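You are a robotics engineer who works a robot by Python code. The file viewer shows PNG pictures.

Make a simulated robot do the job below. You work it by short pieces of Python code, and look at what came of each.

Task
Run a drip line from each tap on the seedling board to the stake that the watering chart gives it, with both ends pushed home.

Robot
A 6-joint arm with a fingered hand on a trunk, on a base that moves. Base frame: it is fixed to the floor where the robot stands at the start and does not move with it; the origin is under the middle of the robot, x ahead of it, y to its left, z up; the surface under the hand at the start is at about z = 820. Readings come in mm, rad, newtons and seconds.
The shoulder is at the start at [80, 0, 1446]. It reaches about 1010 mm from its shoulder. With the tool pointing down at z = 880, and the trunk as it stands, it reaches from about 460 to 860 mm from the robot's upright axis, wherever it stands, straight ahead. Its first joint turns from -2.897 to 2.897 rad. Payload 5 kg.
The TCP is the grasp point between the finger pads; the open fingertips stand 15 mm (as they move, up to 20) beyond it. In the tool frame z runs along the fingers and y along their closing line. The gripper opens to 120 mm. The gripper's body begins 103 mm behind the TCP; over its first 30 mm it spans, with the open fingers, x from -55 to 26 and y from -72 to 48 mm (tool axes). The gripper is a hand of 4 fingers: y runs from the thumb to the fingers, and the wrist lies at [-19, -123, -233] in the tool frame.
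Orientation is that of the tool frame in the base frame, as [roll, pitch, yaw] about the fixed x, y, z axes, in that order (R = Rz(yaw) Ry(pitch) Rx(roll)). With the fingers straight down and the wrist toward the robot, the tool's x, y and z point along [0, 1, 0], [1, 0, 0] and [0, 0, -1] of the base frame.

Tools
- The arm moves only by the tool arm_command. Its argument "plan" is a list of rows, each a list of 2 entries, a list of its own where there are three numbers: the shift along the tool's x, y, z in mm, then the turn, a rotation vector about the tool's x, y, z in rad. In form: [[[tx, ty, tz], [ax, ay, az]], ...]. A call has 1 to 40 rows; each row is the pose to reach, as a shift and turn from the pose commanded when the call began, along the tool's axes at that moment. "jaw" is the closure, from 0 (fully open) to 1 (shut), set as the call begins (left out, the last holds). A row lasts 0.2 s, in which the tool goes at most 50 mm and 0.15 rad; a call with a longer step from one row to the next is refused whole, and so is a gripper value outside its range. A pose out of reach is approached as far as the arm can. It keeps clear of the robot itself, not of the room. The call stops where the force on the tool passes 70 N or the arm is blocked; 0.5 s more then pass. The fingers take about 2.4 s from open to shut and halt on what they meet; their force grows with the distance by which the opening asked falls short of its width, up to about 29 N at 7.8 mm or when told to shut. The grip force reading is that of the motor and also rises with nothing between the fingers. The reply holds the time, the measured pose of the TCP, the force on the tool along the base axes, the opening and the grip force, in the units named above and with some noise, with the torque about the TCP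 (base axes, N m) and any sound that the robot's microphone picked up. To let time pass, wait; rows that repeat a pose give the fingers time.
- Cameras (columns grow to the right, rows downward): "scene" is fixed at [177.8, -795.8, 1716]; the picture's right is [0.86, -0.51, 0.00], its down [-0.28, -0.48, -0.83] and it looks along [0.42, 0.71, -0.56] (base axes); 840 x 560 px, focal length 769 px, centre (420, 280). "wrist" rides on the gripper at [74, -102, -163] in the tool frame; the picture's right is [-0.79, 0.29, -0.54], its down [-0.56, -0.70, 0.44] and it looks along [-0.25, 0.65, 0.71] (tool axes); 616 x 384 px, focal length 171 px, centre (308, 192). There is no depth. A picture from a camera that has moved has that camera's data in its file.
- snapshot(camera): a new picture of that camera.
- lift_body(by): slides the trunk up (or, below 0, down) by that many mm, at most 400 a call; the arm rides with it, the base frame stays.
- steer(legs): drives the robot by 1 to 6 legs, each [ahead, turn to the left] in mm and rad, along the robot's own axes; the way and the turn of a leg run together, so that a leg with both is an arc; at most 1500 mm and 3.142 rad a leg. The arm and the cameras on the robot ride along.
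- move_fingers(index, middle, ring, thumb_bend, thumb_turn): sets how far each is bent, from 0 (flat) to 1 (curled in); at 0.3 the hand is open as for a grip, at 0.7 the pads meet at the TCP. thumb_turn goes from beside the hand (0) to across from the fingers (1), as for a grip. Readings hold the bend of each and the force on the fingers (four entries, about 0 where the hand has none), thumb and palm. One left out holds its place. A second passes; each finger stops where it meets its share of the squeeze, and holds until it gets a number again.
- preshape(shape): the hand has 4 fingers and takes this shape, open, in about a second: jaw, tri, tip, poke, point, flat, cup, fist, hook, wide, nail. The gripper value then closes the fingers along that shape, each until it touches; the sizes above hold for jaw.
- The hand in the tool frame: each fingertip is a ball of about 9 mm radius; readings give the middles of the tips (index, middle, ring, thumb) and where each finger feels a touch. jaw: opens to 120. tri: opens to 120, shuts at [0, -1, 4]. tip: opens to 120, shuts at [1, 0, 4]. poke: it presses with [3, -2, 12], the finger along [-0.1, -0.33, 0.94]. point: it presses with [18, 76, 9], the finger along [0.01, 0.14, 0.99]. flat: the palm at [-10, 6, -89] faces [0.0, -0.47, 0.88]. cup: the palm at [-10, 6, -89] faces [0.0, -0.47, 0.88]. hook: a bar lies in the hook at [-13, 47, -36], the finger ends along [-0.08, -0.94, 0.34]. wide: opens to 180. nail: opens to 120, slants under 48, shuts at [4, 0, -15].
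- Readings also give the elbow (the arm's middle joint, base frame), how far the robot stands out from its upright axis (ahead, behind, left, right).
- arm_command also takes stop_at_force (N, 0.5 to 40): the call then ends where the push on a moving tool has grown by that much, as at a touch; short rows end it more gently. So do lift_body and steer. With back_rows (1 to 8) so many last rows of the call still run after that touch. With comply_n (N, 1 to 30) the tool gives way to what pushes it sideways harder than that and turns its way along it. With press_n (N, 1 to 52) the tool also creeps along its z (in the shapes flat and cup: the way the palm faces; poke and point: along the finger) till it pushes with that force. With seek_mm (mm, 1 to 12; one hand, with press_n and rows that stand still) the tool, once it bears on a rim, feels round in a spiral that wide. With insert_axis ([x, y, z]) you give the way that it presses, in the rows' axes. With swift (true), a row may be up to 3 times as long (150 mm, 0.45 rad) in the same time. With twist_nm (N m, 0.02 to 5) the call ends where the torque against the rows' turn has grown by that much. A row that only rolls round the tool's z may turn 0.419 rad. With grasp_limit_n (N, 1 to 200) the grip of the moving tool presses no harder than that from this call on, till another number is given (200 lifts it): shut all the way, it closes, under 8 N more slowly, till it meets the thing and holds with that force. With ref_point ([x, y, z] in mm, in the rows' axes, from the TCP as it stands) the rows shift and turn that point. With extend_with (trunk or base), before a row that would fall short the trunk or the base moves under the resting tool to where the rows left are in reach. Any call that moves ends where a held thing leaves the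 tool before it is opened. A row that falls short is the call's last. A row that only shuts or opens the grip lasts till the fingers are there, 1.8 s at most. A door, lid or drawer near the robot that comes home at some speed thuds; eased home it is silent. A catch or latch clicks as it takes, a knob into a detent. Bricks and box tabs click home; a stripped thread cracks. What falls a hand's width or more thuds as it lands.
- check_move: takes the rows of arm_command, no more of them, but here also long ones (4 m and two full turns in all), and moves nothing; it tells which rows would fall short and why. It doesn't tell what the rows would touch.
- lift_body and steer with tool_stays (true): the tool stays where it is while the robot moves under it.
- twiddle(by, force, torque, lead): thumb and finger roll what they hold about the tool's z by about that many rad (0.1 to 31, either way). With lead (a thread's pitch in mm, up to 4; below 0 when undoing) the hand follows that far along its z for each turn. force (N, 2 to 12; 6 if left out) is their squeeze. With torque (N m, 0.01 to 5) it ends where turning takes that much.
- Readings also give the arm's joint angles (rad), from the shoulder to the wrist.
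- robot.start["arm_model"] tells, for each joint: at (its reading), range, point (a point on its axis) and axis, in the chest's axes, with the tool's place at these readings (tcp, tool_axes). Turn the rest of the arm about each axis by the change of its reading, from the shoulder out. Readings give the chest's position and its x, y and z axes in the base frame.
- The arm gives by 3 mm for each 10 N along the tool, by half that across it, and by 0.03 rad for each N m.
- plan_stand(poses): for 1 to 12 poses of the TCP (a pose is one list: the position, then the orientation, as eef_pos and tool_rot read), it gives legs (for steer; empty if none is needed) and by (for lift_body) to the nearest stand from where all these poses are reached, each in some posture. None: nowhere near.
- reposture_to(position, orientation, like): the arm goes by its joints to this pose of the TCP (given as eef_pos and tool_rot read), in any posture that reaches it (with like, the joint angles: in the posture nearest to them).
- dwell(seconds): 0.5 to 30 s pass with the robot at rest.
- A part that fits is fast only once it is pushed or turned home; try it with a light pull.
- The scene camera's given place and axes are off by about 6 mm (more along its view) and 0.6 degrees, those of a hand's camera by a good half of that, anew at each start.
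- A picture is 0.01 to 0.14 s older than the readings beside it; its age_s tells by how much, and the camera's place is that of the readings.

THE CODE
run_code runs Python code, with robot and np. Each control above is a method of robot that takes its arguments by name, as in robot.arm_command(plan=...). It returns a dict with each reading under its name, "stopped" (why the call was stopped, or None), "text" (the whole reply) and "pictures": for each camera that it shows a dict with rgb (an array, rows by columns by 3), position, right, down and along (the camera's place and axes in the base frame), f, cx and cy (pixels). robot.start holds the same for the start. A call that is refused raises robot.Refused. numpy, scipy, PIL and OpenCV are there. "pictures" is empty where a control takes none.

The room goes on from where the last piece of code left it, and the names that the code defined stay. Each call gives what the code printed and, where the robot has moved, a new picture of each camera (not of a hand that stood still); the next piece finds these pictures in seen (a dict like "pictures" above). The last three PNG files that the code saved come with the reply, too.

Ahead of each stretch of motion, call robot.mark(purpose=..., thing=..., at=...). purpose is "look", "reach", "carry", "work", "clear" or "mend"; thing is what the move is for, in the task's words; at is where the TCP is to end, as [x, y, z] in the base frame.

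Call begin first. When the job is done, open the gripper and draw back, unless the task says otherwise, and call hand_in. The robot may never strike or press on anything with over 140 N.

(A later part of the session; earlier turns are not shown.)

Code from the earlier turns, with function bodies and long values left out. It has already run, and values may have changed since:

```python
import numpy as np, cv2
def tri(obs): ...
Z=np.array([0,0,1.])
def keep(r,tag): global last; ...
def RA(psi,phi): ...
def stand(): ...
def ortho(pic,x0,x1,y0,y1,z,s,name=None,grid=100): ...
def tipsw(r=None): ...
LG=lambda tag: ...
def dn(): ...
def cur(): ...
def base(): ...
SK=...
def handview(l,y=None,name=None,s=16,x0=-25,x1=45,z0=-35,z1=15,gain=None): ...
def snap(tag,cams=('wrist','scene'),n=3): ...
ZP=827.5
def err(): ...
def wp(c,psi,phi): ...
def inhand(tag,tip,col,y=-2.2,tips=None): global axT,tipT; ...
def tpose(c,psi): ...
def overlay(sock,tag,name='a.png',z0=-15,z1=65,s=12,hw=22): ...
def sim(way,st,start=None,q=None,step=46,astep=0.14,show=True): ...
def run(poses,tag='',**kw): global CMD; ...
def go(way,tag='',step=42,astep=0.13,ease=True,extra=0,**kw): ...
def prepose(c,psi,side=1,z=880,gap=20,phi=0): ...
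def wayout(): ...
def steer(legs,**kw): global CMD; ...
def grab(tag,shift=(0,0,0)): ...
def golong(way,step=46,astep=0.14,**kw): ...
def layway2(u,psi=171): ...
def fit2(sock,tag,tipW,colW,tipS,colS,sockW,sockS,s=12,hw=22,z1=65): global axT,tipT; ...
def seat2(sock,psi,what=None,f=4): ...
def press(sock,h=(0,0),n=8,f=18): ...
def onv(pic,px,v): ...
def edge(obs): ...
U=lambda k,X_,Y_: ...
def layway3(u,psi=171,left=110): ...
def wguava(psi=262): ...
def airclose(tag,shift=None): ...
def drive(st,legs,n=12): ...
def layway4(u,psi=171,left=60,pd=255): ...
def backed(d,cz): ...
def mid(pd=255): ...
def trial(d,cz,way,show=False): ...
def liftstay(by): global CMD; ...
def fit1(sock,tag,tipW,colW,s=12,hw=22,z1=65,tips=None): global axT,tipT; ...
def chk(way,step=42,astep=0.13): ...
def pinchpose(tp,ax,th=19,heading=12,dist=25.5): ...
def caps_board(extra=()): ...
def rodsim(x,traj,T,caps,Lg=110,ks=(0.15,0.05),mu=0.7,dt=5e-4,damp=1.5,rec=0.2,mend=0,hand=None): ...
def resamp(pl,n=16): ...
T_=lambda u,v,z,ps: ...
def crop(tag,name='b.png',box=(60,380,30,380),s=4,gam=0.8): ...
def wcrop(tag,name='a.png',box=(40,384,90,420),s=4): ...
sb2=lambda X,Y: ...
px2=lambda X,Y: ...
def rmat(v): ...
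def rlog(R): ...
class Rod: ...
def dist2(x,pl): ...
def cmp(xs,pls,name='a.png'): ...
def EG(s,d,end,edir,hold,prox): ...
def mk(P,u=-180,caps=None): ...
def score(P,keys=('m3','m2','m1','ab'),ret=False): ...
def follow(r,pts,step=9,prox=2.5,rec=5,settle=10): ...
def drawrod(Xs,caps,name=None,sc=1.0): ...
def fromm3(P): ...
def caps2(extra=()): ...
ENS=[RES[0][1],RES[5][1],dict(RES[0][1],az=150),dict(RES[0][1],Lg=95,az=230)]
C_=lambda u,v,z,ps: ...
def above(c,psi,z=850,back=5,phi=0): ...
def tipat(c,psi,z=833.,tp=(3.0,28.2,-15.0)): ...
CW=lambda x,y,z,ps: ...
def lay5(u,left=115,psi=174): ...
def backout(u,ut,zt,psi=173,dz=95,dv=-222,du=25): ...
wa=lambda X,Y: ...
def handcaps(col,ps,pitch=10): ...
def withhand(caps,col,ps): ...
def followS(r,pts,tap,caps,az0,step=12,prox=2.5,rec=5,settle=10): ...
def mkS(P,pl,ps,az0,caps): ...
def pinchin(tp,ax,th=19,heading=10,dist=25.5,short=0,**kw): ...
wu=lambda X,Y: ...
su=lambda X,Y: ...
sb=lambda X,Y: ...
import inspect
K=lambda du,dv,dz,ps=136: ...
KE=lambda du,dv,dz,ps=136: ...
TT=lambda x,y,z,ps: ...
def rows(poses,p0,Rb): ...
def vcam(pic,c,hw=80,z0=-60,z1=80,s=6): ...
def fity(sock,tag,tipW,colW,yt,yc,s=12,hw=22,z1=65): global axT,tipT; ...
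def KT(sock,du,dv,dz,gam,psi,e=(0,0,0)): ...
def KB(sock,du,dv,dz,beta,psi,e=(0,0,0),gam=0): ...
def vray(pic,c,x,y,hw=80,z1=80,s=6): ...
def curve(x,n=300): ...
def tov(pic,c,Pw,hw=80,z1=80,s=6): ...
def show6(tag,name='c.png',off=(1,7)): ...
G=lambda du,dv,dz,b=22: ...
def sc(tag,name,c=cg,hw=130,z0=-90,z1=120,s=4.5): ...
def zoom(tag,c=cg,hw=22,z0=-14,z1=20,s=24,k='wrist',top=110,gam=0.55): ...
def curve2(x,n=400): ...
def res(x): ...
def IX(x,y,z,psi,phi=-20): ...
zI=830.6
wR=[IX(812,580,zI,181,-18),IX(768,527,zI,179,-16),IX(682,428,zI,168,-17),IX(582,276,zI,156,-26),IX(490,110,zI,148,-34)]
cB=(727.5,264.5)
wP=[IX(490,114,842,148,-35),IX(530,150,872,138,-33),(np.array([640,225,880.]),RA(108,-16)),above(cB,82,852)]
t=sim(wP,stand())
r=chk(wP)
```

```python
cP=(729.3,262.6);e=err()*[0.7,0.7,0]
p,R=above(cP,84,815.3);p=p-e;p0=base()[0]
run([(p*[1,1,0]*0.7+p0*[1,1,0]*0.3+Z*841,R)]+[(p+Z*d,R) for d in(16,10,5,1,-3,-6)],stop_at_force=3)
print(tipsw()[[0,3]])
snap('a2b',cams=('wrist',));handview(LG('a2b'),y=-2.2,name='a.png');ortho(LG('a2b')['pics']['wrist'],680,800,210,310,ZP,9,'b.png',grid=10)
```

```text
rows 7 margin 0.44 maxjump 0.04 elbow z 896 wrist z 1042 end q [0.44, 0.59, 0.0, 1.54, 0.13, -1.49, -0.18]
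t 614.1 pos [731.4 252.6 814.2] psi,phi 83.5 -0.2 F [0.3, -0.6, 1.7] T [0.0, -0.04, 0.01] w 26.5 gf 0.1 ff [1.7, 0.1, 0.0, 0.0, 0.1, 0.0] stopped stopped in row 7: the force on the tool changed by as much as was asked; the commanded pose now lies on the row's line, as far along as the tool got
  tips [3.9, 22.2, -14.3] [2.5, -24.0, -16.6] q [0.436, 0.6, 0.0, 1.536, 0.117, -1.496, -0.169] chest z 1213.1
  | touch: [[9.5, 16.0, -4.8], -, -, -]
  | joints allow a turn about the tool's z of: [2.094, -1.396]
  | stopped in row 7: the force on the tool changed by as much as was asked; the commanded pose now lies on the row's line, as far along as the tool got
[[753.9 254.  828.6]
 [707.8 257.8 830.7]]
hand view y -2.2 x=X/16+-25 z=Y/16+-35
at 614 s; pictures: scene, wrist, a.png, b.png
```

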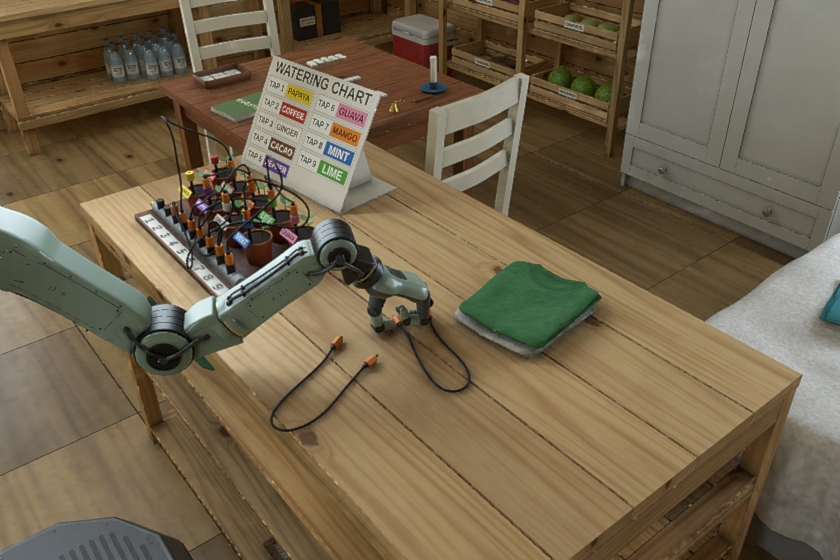

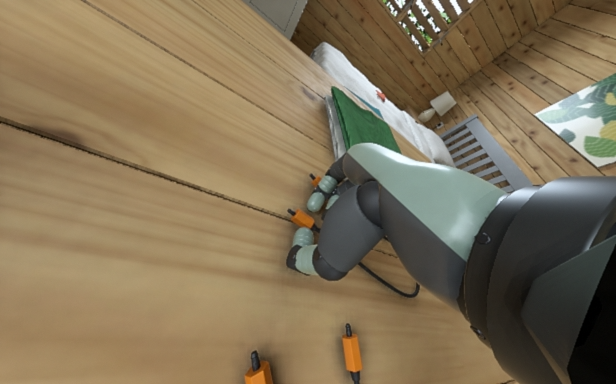

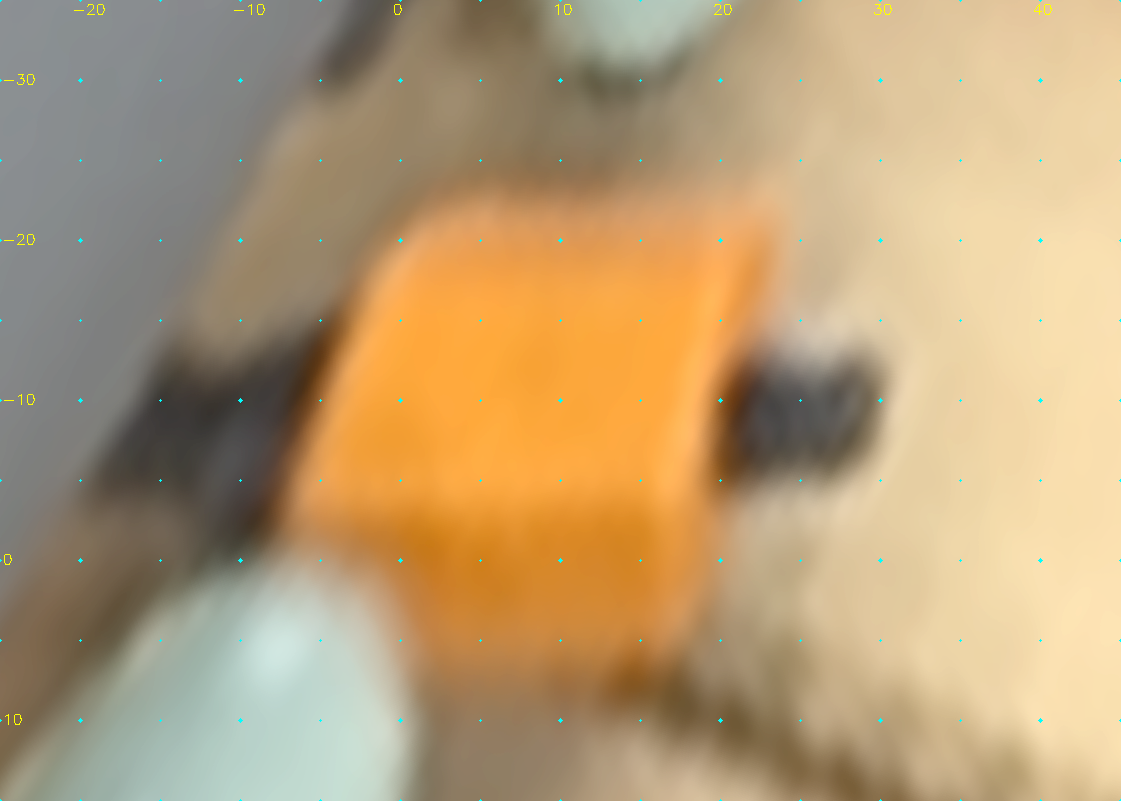

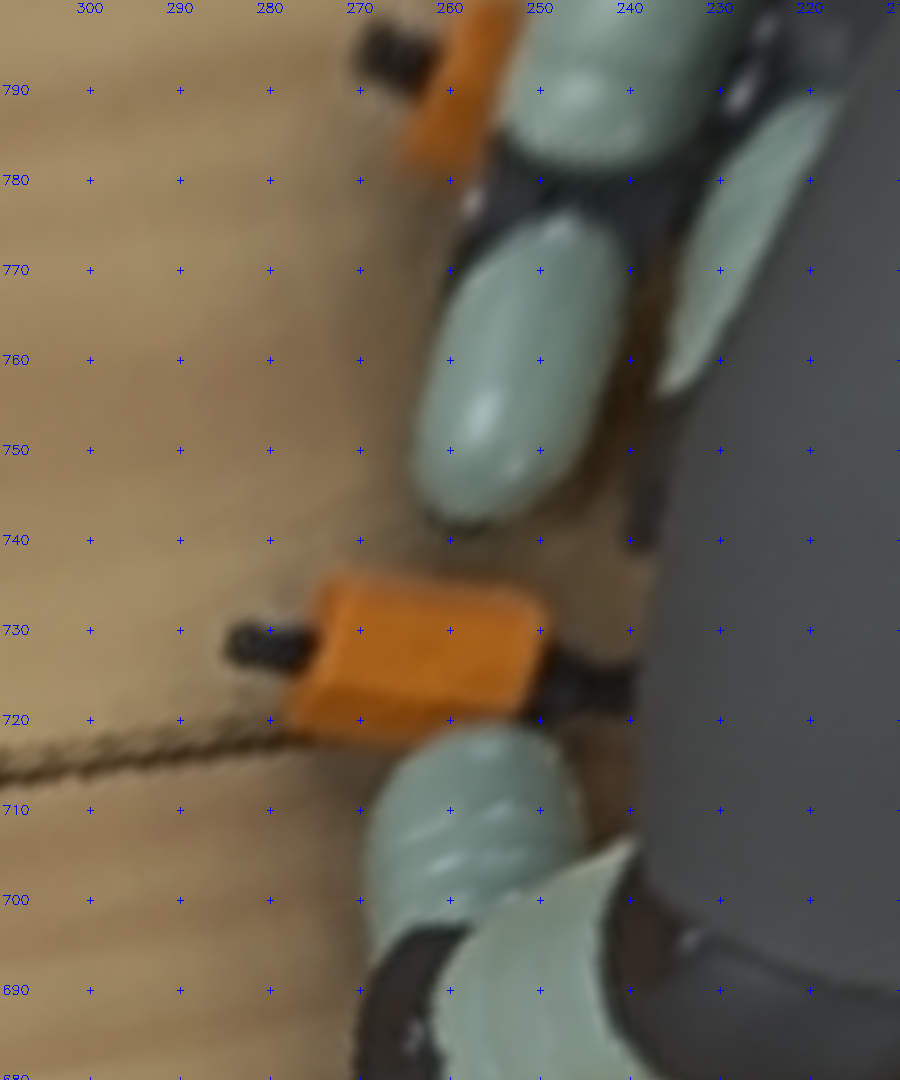

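```python
grab('g2L',shift=(-1.5,0.5,0))
```

```text
rows 2 margin 0.51 maxjump 0.01 elbow z 897 wrist z 1046 end q [0.43, 0.59, 0.0, 1.54, 0.11, -1.5, -0.17]
t 615.0 pos [729.4 253.2 813.6] psi,phi 83.5 -0.2 F [1.4, 0.0, 2.9] T [0.03, 0.01, -0.02] w 12.2 gf 5.1 ff [3.9, 0.0, 0.0, 0.1, 1.3, 0.1] stopped None
  tips [5.2, 13.4, -13.4] [2.5, -18.6, -16.2] q [0.435, 0.595, 0.0, 1.545, 0.115, -1.501, -0.169] chest z 1213.1
  | touch: [[8.5, 7.3, -7.7], -, -, [3.3, -9.9, -14.5]]
  | joints allow a turn about the tool's z of: [2.094, -1.571]
t 615.8 pos [727.6 252.5 814.2] psi,phi 84.1 -0.2 F [-0.6, 1.2, 1.9] T [0.0, -0.03, 0.01] w 10.6 gf 4.9 ff [3.2, 0.1, 0.0, 0.0, 4.0, 0.1] stopped None
  tips [4.6, 11.8, -15.0] [3.2, -18.0, -17.0] q [0.436, 0.595, 0.0, 1.543, 0.122, -1.501, -0.178] chest z 1213.1
  | touch: [[5.2, 5.5, -12.7], -, -, [3.2, -10.3, -15.7]]
  | joints allow a turn about the tool's z of: [2.094, -1.571]
t 616.5 pos [727.8 252.6 814.2] psi,phi 84.1 -0.2 F [0.3, 1.0, 1.9] T [0.0, 0.0, 0.02] w 9.0 gf 28.9 ff [23.2, 0.1, 0.0, 0.0, 24.2, 0.1] stopped None
  tips [4.7, 11.8, -15.2] [2.2, -15.3, -17.5] q [0.436, 0.595, 0.0, 1.543, 0.122, -1.501, -0.178] chest z 1213.1
  | mean force: [0.05, 0.25, 1.58]
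  | touch: [[5.0, 5.7, -14.2], -, -, [2.6, -9.7, -15.8]]
  | joints allow a turn about the tool's z of: [2.094, -1.571]
rows 4 margin 0.43 maxjump 0.03 elbow z 899 wrist z 1053 end q [0.44, 0.63, 0.0, 1.58, 0.12, -1.58, -0.17]
t 617.8 pos [728.8 253.4 847.9] psi,phi 84.1 -0.2 F [0.4, 0.7, -0.2] T [0.0, -0.01, -0.01] w 7.0 gf 29.2 ff [23.0, 0.0, 0.1, 0.1, 23.5, 0.0] stopped None
  tips [4.7, 11.8, -15.2] [2.0, -16.6, -16.5] q [0.436, 0.635, 0.0, 1.581, 0.122, -1.58, -0.168] chest z 1213.1
  | touch: [[4.4, 5.9, -13.0], -, -, [3.6, -8.4, -15.1]]
  | joints allow a turn about the tool's z of: [2.094, -1.571]
  err [ 1.   0.8 -1.3] [-0.  0. -0.]
hand view y -2.2 x=X/16+-25 z=Y/16+-35
at 618 s; pictures: scene, wrist, a.png
```

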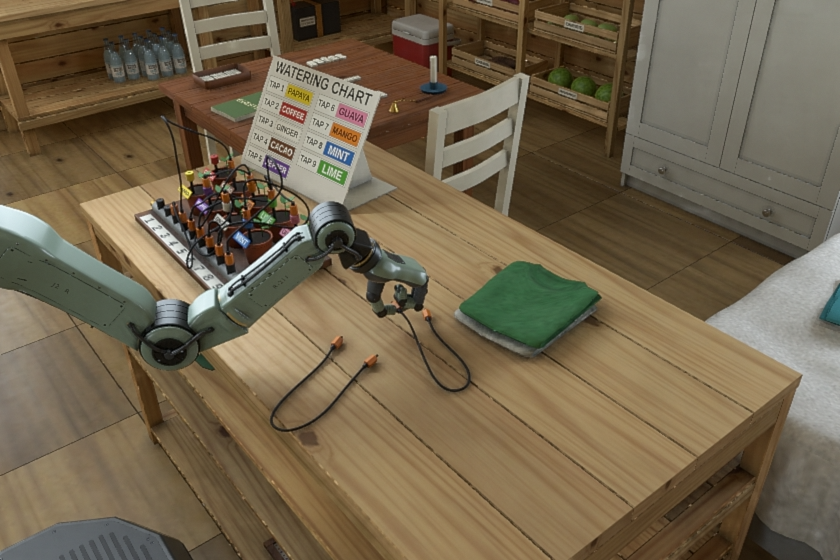

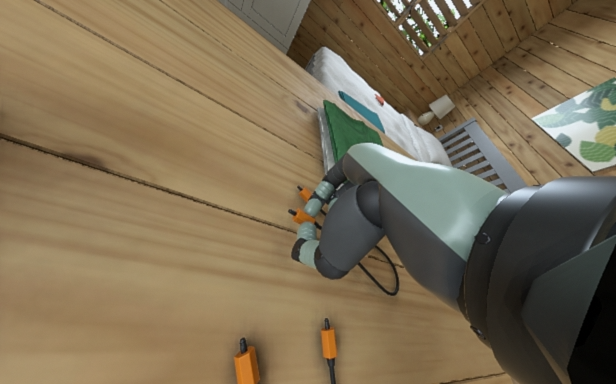

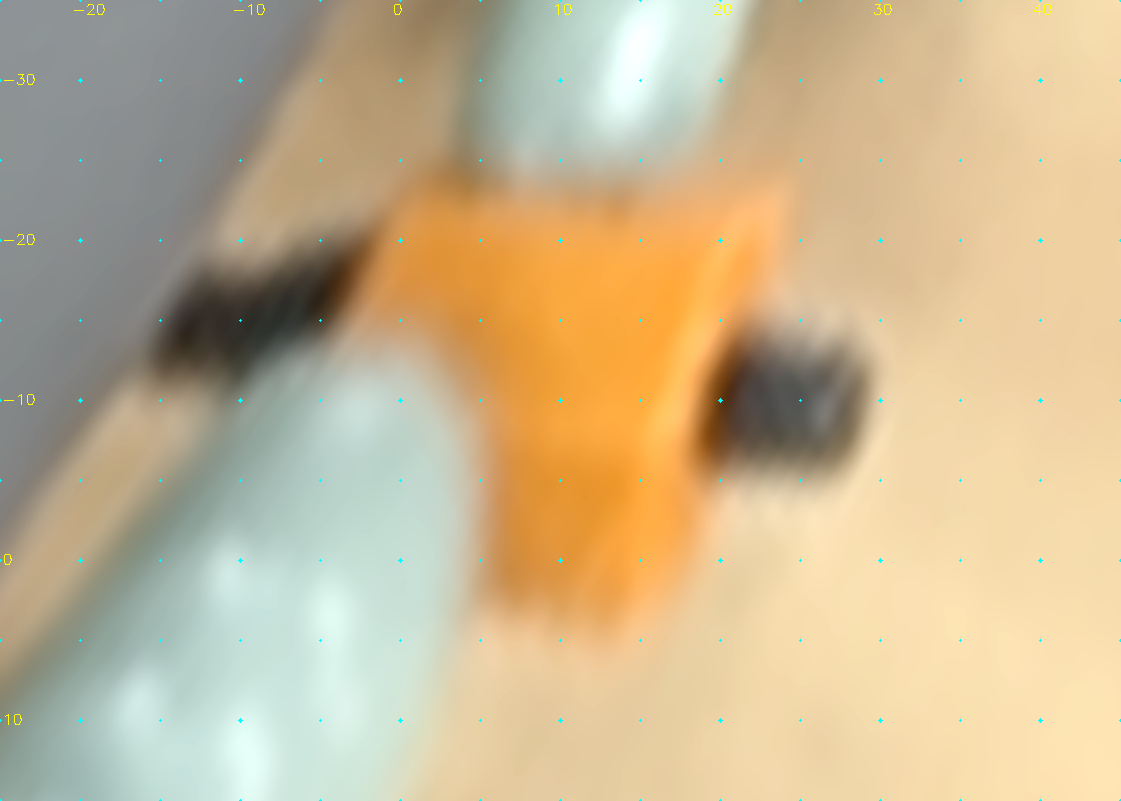

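```python
inhand('g2L',(29.2,-9.5),(-11.5,-14.5))
tipT=np.array([29.3,-2.6,-9.5]);axT=np.array([1,-0.04,0.09]);axT/=np.linalg.norm(axT)
way=[wp([730,232,912],94,-6),wp([737,205,985],124,-24),wp([737,195,1070],160,-46),wp([732,208,1185],194,-69),CW(725,235,1310,215)]
t=sim(way,stand());r=chk(way)
if t['margin']>0.05 and 'every row' in r['text']:
    robot.mark(purpose='carry',thing='drip line for tap 2',at=[float(v) for v in way[-1][0]])
    go(way,jaw=1,grasp_limit_n=200)
    snap('up2');crop('up2','a.png',box=(0,440,200,560),s=2);wcrop('up2','b.png',box=(60,384,0,420),s=3)
```

```text
tip [ 30.4  -5.1 -13.8] collar [-12.4  -1.  -12.8] axis [0.995, -0.094, -0.023] pitch -1.3 side -5.4 tip-pinch 27.1
rows 21 margin 0.15 maxjump 0.14 elbow z 919 wrist z 1104 end q [0.77, 1.31, 0.0, 0.95, 1.75, -1.86, -2.35]
   clearance 54 [ 193. -191.  919.]
every row is in reach
fingertips at the last pose, as now bent (base frame): [[717.0, 244.0, 1293.0], [682.0, 202.0, 1313.0], [679.0, 196.0, 1336.0], [731.0, 221.0, 1295.0]]
rows 22 margin 0.15 maxjump 0.13 elbow z 919 wrist z 1104 end q [0.77, 1.31, 0.0, 0.95, 1.75, -1.86, -2.35]
t 622.6 pos [ 736.  244. 1296.] psi,phi 214.7 -84.9 F [0.4, 0.2, 0.1] T [-0.02, 0.03, -0.05] w 6.5 gf 29.4 ff [25.4, 0.1, 0.2, 0.0, 23.6, 0.0] stopped None
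  tips [6.8, 11.8, -15.4] [3.1, -15.7, -16.4] q [0.764, 1.311, 0.0, 0.953, 1.747, -1.847, -2.342] chest z 1213.1
  | touch: [[4.2, 5.2, -12.1], -, -, [2.7, -8.8, -13.6]]
  | joints allow a turn about the tool's z of: [4.014, -0.524]
  err [ 1.9  0.9 -1.4] [ 0.3 -0.1  0.2]
at 624 s; pictures: scene, wrist, a.png, b.png
```

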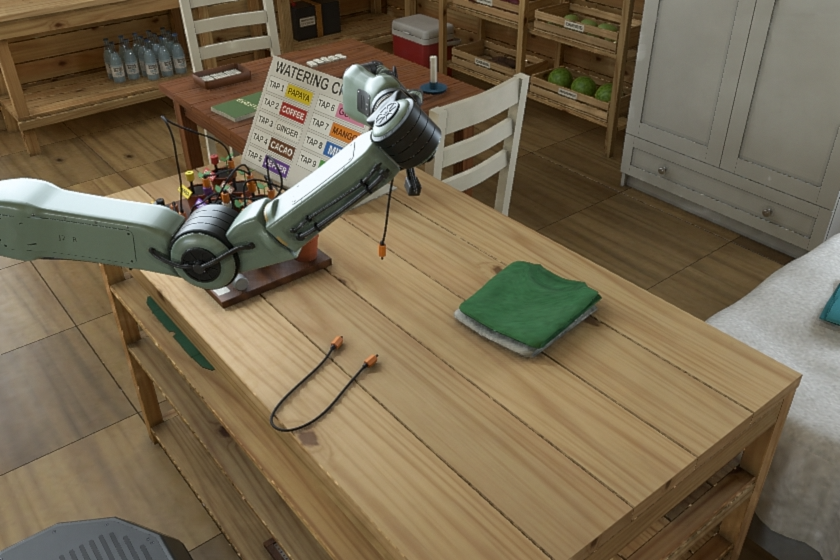

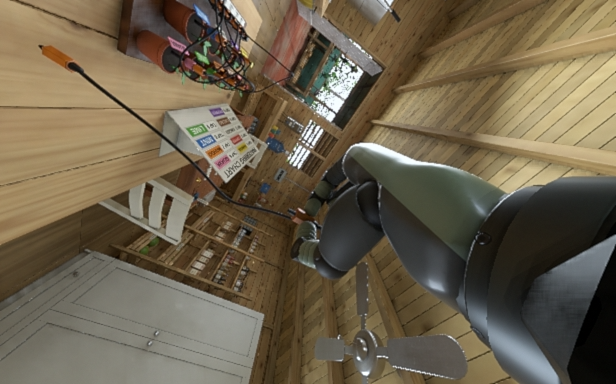

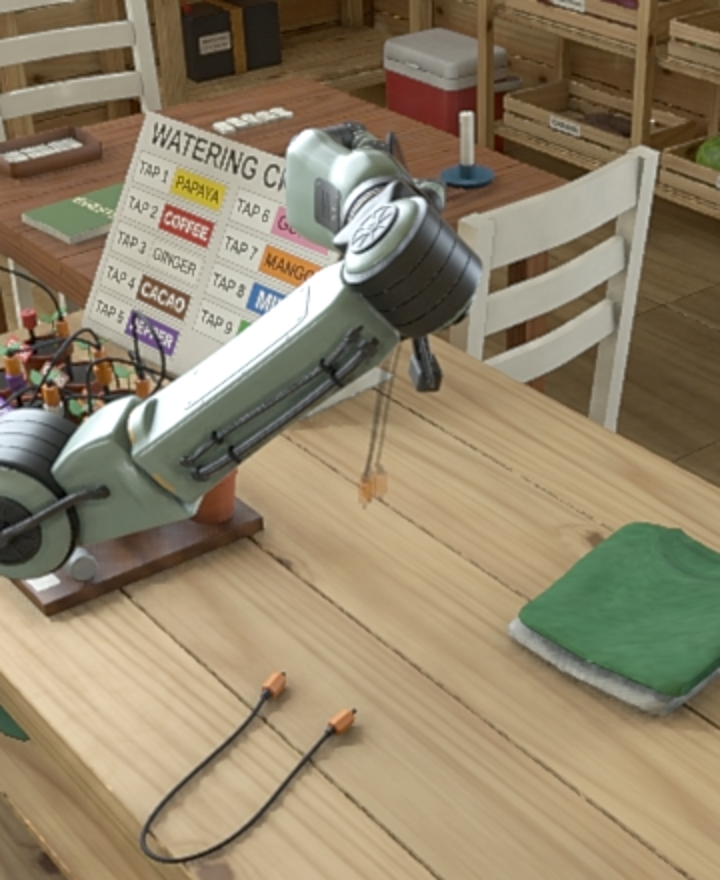

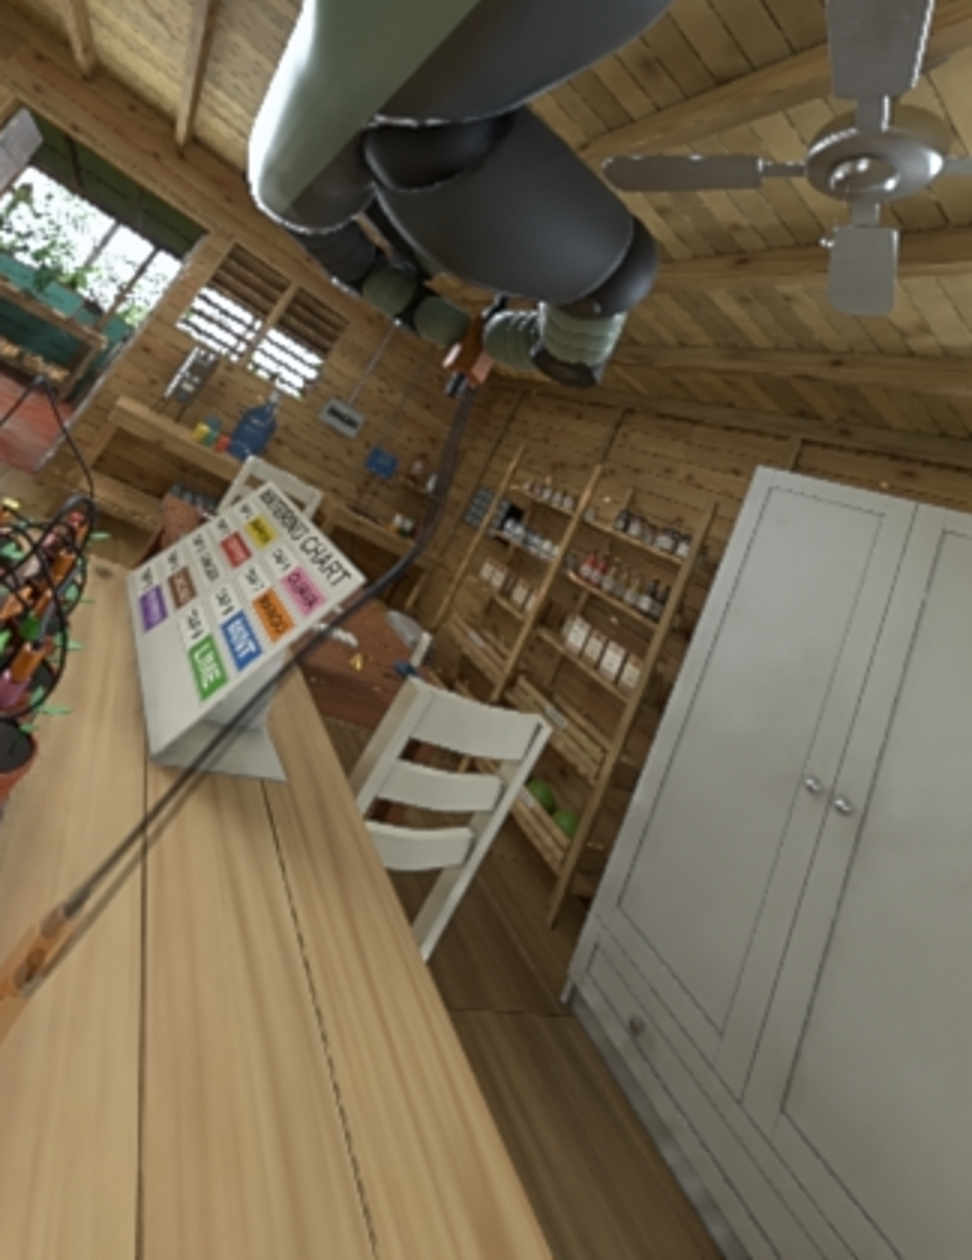

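```python
c,e_=tri([(seen['wrist'],57,57),(seen['scene'],382,250)]) if False else (None,None)
robot.mark(purpose='carry',thing='drip line to tap 2',at=[float(v) for v in tpose(SK['tap2']+14*Z,174)[0]])
r=steer([[-200,0]])
snap('up2b',n=1);crop('up2b','a.png',box=(0,440,130,490),s=2);handview(LG('up2b'),y=-2.2,name='b.png')
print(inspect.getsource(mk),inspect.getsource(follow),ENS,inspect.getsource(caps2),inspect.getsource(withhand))
```

```text
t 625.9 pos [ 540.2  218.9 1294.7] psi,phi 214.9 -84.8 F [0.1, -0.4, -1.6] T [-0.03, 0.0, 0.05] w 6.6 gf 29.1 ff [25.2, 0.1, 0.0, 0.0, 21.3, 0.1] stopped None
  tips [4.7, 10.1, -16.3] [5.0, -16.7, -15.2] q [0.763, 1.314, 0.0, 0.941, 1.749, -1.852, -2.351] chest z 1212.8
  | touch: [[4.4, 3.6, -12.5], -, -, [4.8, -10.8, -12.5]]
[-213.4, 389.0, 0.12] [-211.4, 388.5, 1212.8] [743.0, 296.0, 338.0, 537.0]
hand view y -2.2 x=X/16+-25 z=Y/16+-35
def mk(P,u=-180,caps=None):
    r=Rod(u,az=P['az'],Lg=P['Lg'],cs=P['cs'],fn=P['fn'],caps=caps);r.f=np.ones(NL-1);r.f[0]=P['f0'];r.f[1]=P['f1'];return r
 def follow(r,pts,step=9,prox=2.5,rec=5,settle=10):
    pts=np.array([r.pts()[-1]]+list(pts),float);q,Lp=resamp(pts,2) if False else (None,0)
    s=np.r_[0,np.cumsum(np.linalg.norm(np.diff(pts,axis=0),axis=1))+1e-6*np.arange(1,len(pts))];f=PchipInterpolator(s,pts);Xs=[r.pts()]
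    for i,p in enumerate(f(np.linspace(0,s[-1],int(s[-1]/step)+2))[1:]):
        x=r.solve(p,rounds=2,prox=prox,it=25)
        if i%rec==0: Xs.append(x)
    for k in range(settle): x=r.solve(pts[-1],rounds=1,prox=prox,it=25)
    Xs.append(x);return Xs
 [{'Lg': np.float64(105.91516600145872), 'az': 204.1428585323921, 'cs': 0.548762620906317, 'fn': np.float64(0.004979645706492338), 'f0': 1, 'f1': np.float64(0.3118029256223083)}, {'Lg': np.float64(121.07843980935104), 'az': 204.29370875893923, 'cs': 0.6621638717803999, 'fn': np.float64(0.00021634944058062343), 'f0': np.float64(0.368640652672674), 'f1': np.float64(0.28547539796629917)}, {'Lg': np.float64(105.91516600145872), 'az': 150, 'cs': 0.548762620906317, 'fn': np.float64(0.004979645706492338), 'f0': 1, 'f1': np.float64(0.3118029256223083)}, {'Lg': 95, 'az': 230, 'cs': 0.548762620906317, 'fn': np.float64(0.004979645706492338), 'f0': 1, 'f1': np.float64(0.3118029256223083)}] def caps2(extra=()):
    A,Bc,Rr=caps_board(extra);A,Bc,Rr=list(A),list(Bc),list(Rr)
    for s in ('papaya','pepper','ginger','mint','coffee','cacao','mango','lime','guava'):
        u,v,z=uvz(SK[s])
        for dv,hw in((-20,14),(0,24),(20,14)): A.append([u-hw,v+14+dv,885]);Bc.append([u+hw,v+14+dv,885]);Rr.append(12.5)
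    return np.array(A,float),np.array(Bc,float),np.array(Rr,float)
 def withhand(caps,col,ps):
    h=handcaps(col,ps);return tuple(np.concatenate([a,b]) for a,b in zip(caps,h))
at 626 s; pictures: scene, wrist, a.png, b.png
```

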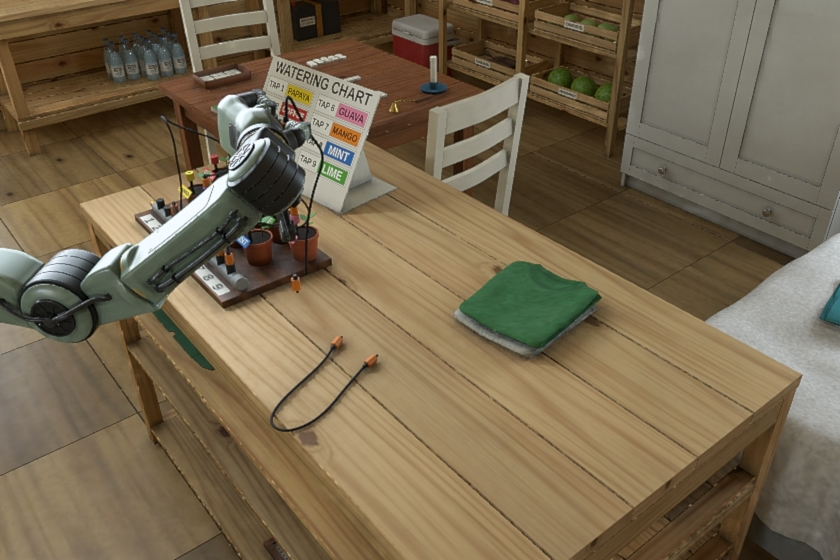

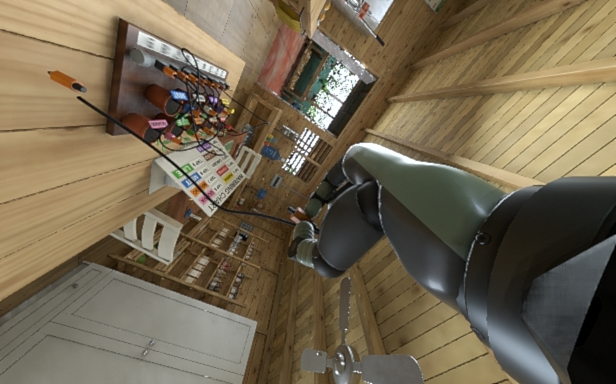

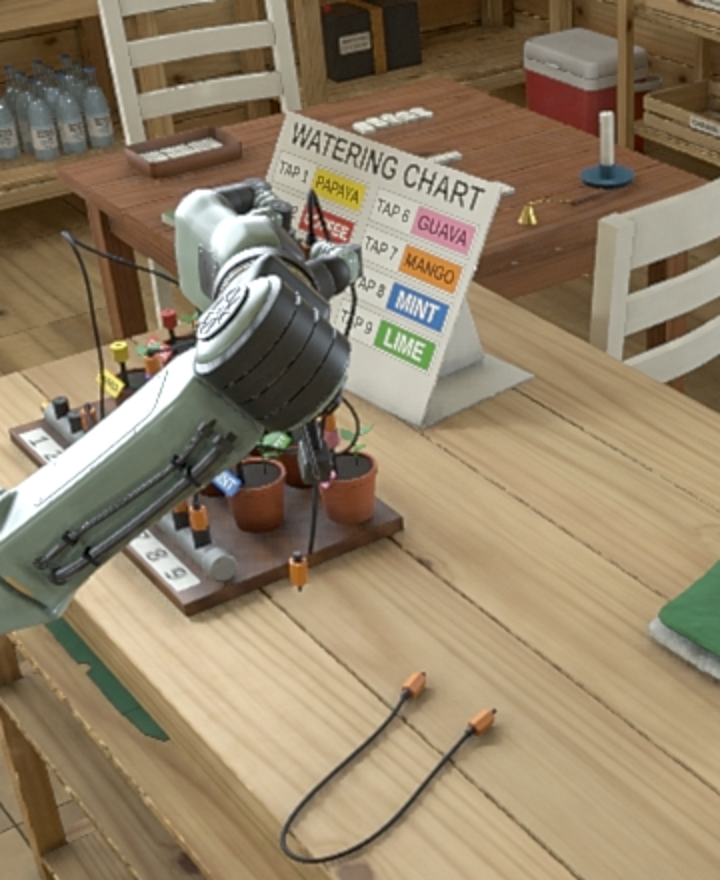

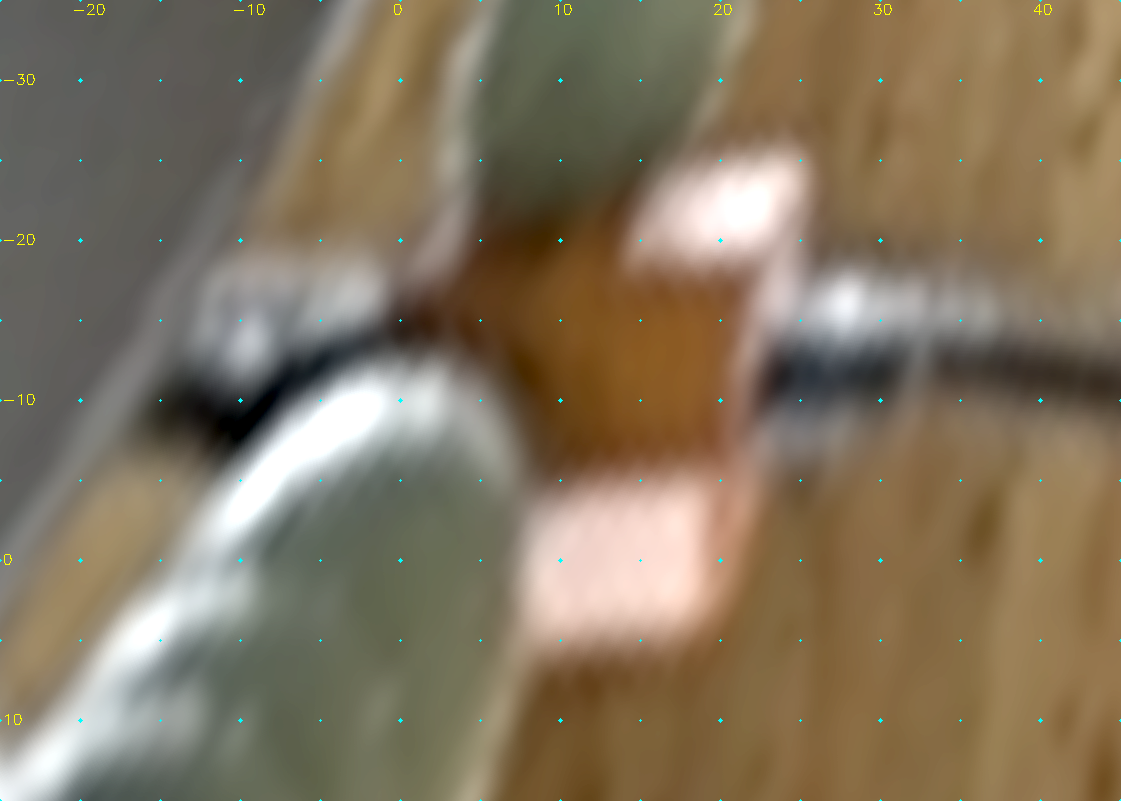

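```python
snap('up2c',n=1);crop('up2c','a.png',box=(60,340,220,380),s=4);handview(LG('up2c'),y=-2.2,name='b.png');print(LG('up2c')['tips'])
```

```text
hand view y -2.2 x=X/16+-25 z=Y/16+-35
[[  4.7  10.1 -16.3]
 [-10.9  -3.  -68.7]
 [-32.8  -4.  -78.2]
 [  5.  -16.7 -15.2]]
at 629 s; pictures: a.png, b.png
```

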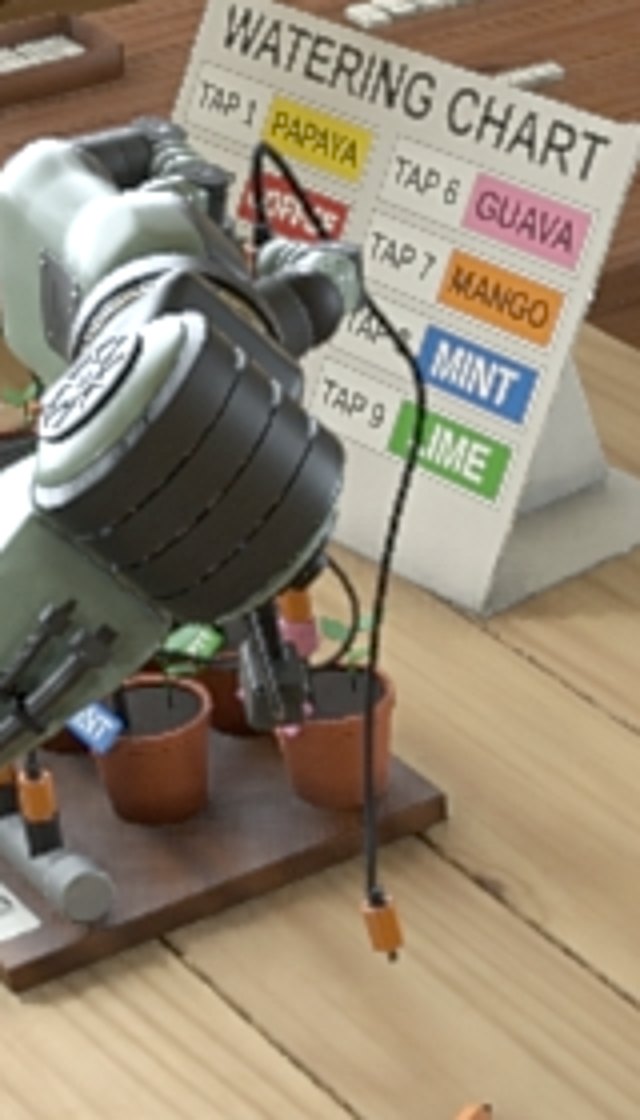

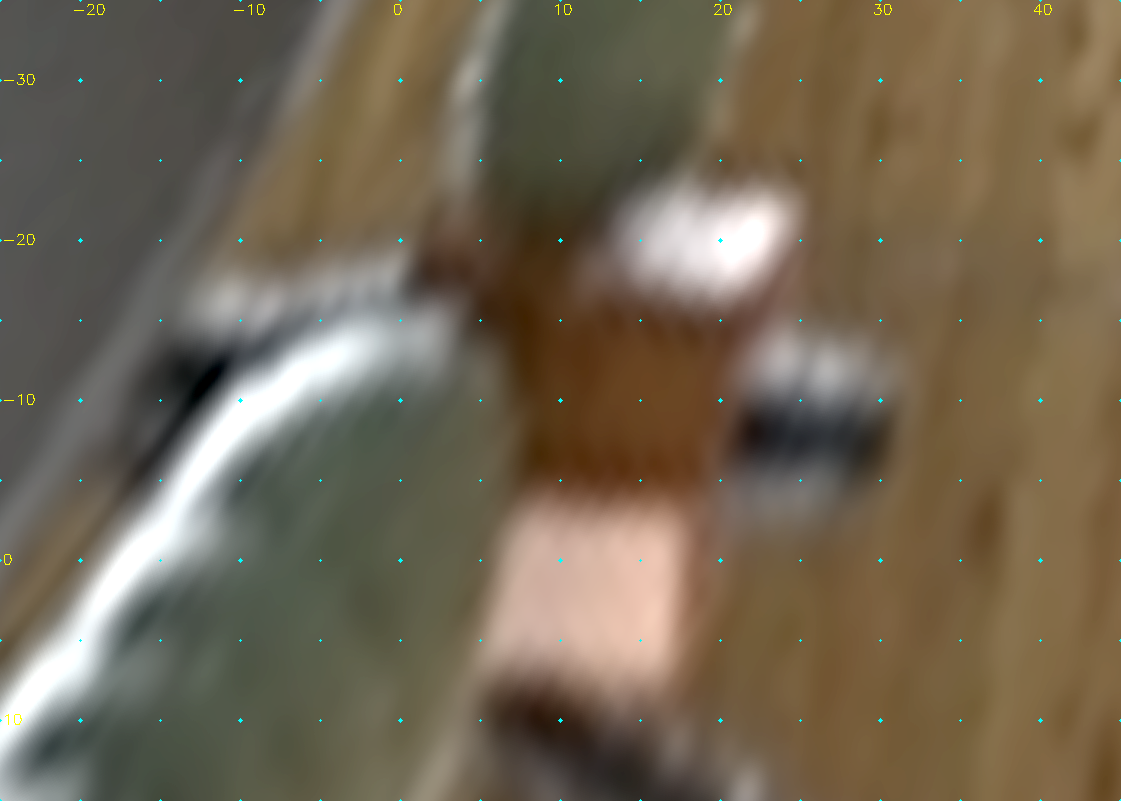

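```python
tipT=np.array([30.2,-2.4,-8.5]);axT=np.array([1,-0.03,0.08]);axT/=np.linalg.norm(axT)
way=[CW(470,370,1298,232),C_(-30,-160,1280,249)]+layway4(-315,psi=174,left=55,pd=253)
t=sim(way,stand());r=chk(way,46,0.14);print(np.round(t['Q'][::3],2))
```

```text
rows 31 margin 0.13 maxjump 0.30 elbow z 834 wrist z 959 end q [-0.68, 0.37, 0.0, 1.64, -0.51, -0.55, -1.04]
   clearance 126 [-249. -243.  959.]
every row is in reach
fingertips at the last pose, as now bent (base frame): [[446.0, 875.0, 920.0], [393.0, 866.0, 941.0], [385.0, 865.0, 963.0], [442.0, 849.0, 922.0]]
[[ 0.7  1.3  0.   1.   1.8 -1.9 -2.3]
 [ 0.6  1.1  0.   1.3  1.9 -1.9 -2.1]
 [ 0.5  1.   0.   1.6  2.  -1.9 -2. ]
 [ 0.3  0.9  0.   1.9  2.  -1.8 -1.8]
 [-0.   0.9  0.   1.9  1.7 -1.7 -1.8]
 [-0.3  0.9  0.   1.9  1.5 -1.6 -1.9]
 [-0.4  0.7  0.   1.9  1.4 -1.5 -2.1]
 [-0.4  0.4  0.   1.9  1.2 -1.3 -2.2]
 [-0.5  0.3  0.   2.   0.8 -1.  -2.1]
 [-0.6  0.3  0.   1.9  0.2 -0.7 -1.7]
 [-0.7  0.4  0.   1.6 -0.5 -0.6 -1. ]]
at 632 s; pictures: scene, wrist
```

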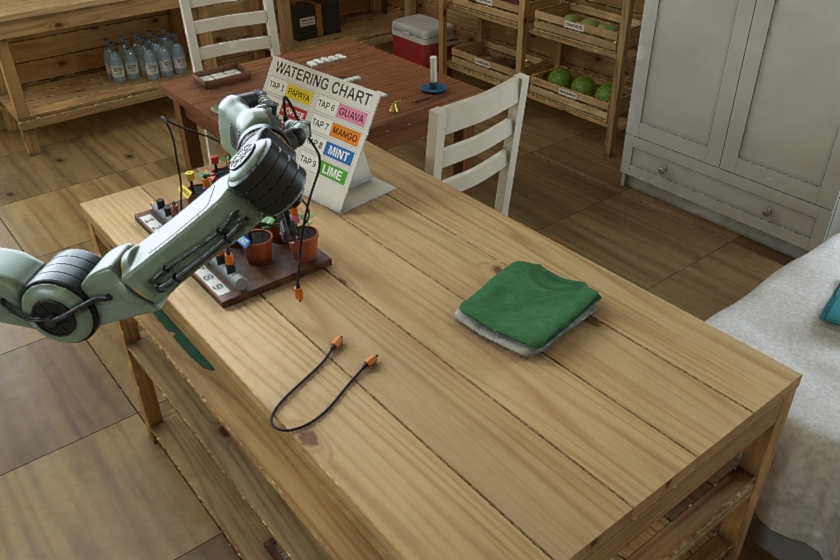

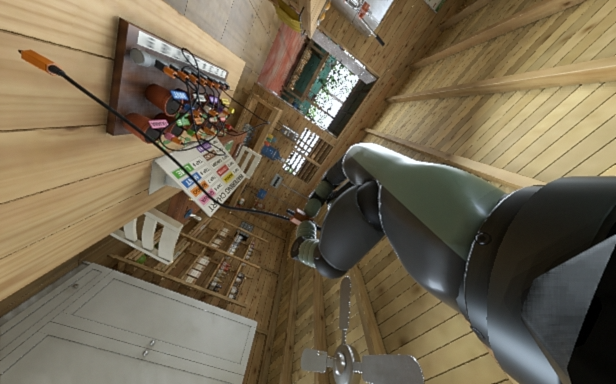

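```python
pp=last['pictures'] if 'pictures' in last and last['pictures'] else None
try:
    c_,e_=tri([(seen['wrist'],37,60),(seen['scene'],299,294)]);print('twin',c_,c_-cur()[0],e_)
except Exception as ex: print(ex)
way=[CW(440,320,1302,229),C_(20,-185,1290,246)]+layway4(-315,psi=174,left=55,pd=253)
way[2]=T_(-345,-195,1215,253)
t=sim(way,stand());r=chk(way,44,0.135)
if t['margin']>0.05 and 'every row' in r['text']:
    go(way,step=44,astep=0.135,jaw=1,grasp_limit_n=200)
    snap('t2a');overlay('tap2','t2a');crop('t2a','b.png',box=(80,380,20,320),s=3)
```

```text
twin [544.6 285.4 942.9] [   4.6   67.7 -352.7] [array([ 0.8, -1. ]), array([ 0.8, -0. ])]
rows 31 margin 0.12 maxjump 0.30 elbow z 834 wrist z 959 end q [-0.68, 0.37, 0.0, 1.64, -0.51, -0.55, -1.04]
   clearance 126 [-249. -243.  959.]
every row is in reach
fingertips at the last pose, as now bent (base frame): [[446.0, 875.0, 920.0], [393.0, 866.0, 941.0], [385.0, 865.0, 963.0], [442.0, 849.0, 922.0]]
rows 33 margin 0.12 maxjump 0.28 elbow z 834 wrist z 959 end q [-0.68, 0.37, 0.0, 1.64, -0.51, -0.55, -1.04]
t 639.0 pos [460.3 861.7 922.9] psi,phi 174.2 -85.5 F [0.4, 0.2, 0.7] T [0.03, -0.01, 0.02] w 6.0 gf 28.8 ff [26.0, 0.0, 0.0, 0.0, 23.9, 0.1] stopped None
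  tips [4.8, 9.9, -14.8] [2.8, -15.2, -15.6] q [-0.681, 0.367, 0.0, 1.651, -0.51, -0.552, -1.047] chest z 1212.8
  | touch: [[0.2, 4.1, -8.8], -, -, [2.5, -8.8, -12.0]]
  | joints allow a turn about the tool's z of: [0.175, -2.618]
  err [-3.   0.2 -1.4] [-0.1 -0.  -0.2]
at 640 s; pictures: scene, wrist, a.png, b.png
```

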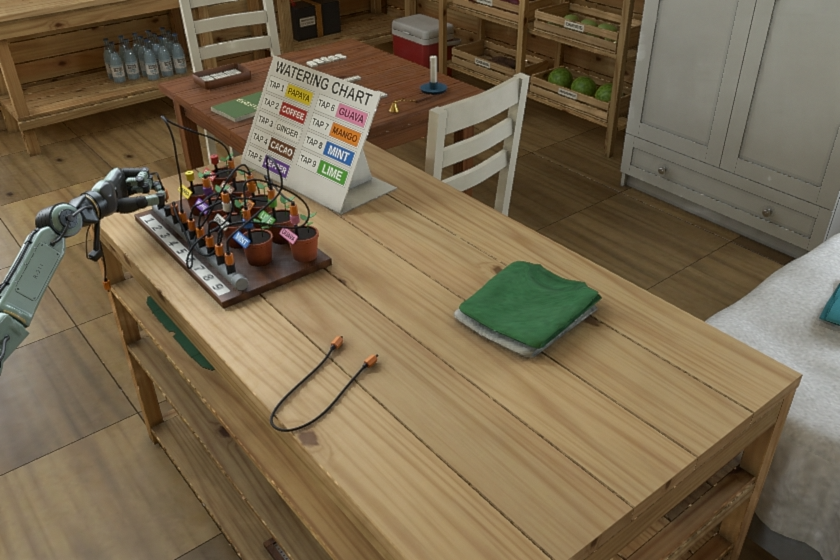

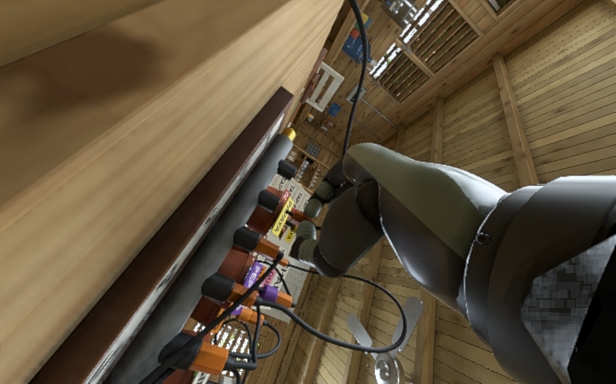

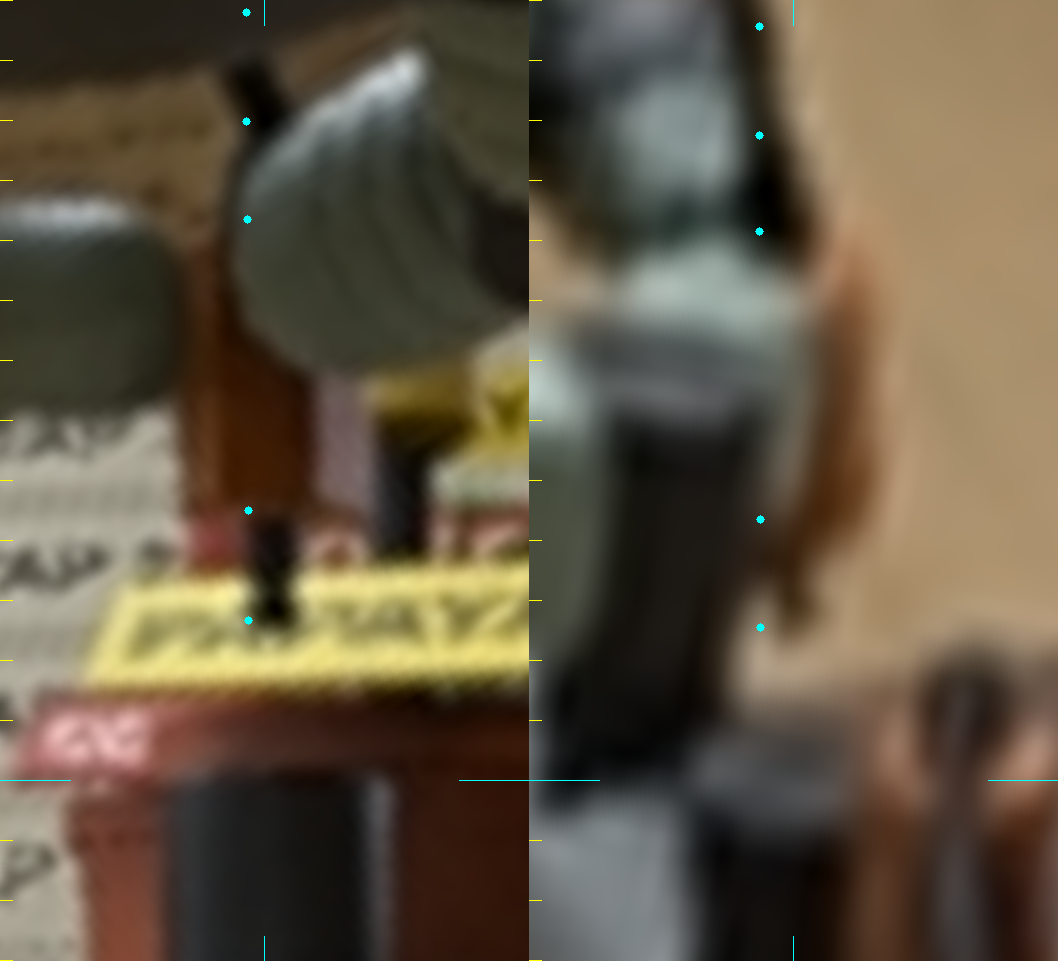

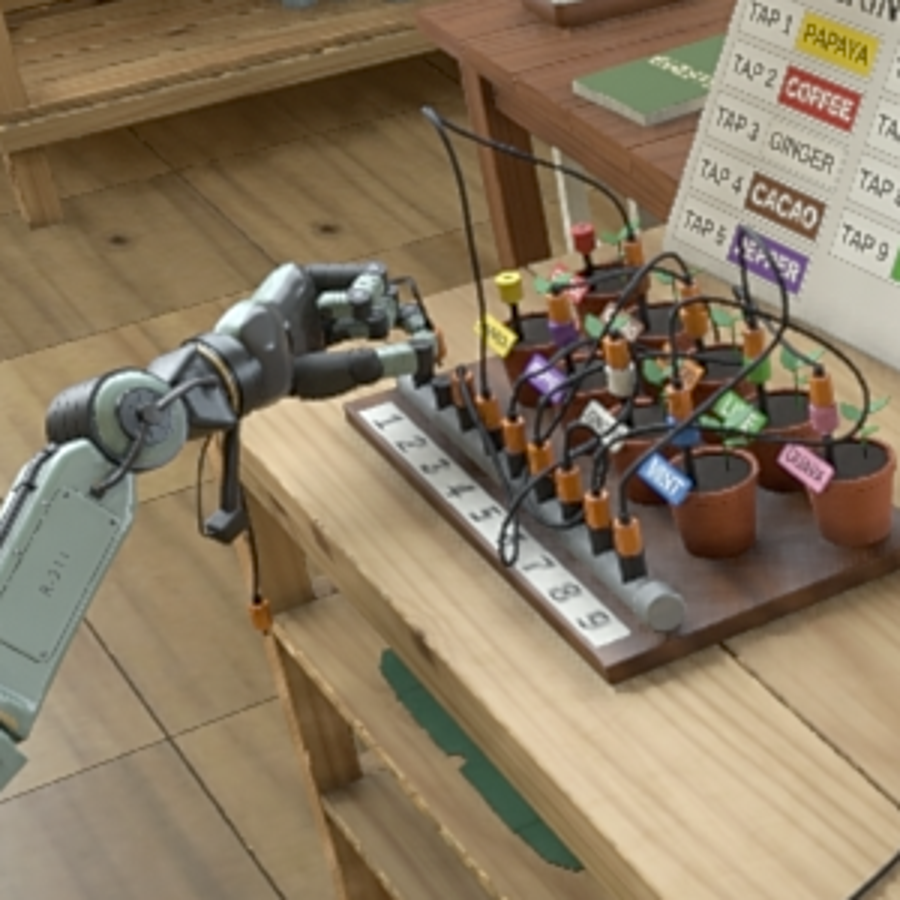

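```python
fit2('tap2','t2a',(273,628),(272,235),793,788,277,779)
seat2('tap2',173.5,'drip line into tap 2')
snap('t2b');overlay('tap2','t2b',z0=-25,z1=55)
```

```text
tip off [ 1.4  1.1 12.7] lean 0.8 tipT [30.2 -1.  -4.5] pitch 5.2 side -1.2
rows 8 margin 0.92 maxjump 0.01 elbow z 845 wrist z 940 end q [-0.68, 0.36, 0.0, 1.61, -0.56, -0.53, -0.99]
t 641.9 pos [458.1 861.2 910.7] psi,phi 173.6 -84.9 F [0.4, 1.2, 0.3] T [0.01, -0.06, 0.0] w 5.4 gf 28.8 ff [27.9, 0.0, 0.0, 0.1, 24.6, 0.0] stopped stopped in row 7: the force on the tool changed by as much as was asked; the commanded pose now lies on the row's line, as far along as the tool got
  tips [4.8, 9.9, -14.8] [2.8, -15.2, -15.6] q [-0.686, 0.363, 0.0, 1.632, -0.541, -0.548, -1.007] chest z 1212.8
  | touch: [[2.9, 3.9, -9.5], -, -, [4.2, -9.0, -11.1]]
  | joints allow a turn about the tool's z of: [0.175, -2.618]
  | stopped in row 7: the force on the tool changed by as much as was asked; the commanded pose now lies on the row's line, as far along as the tool got
tip rel [-1.3  0.4  0.2] axis [0.0, 0.0, -1.0]
at 642 s; pictures: scene, wrist, a.png
```

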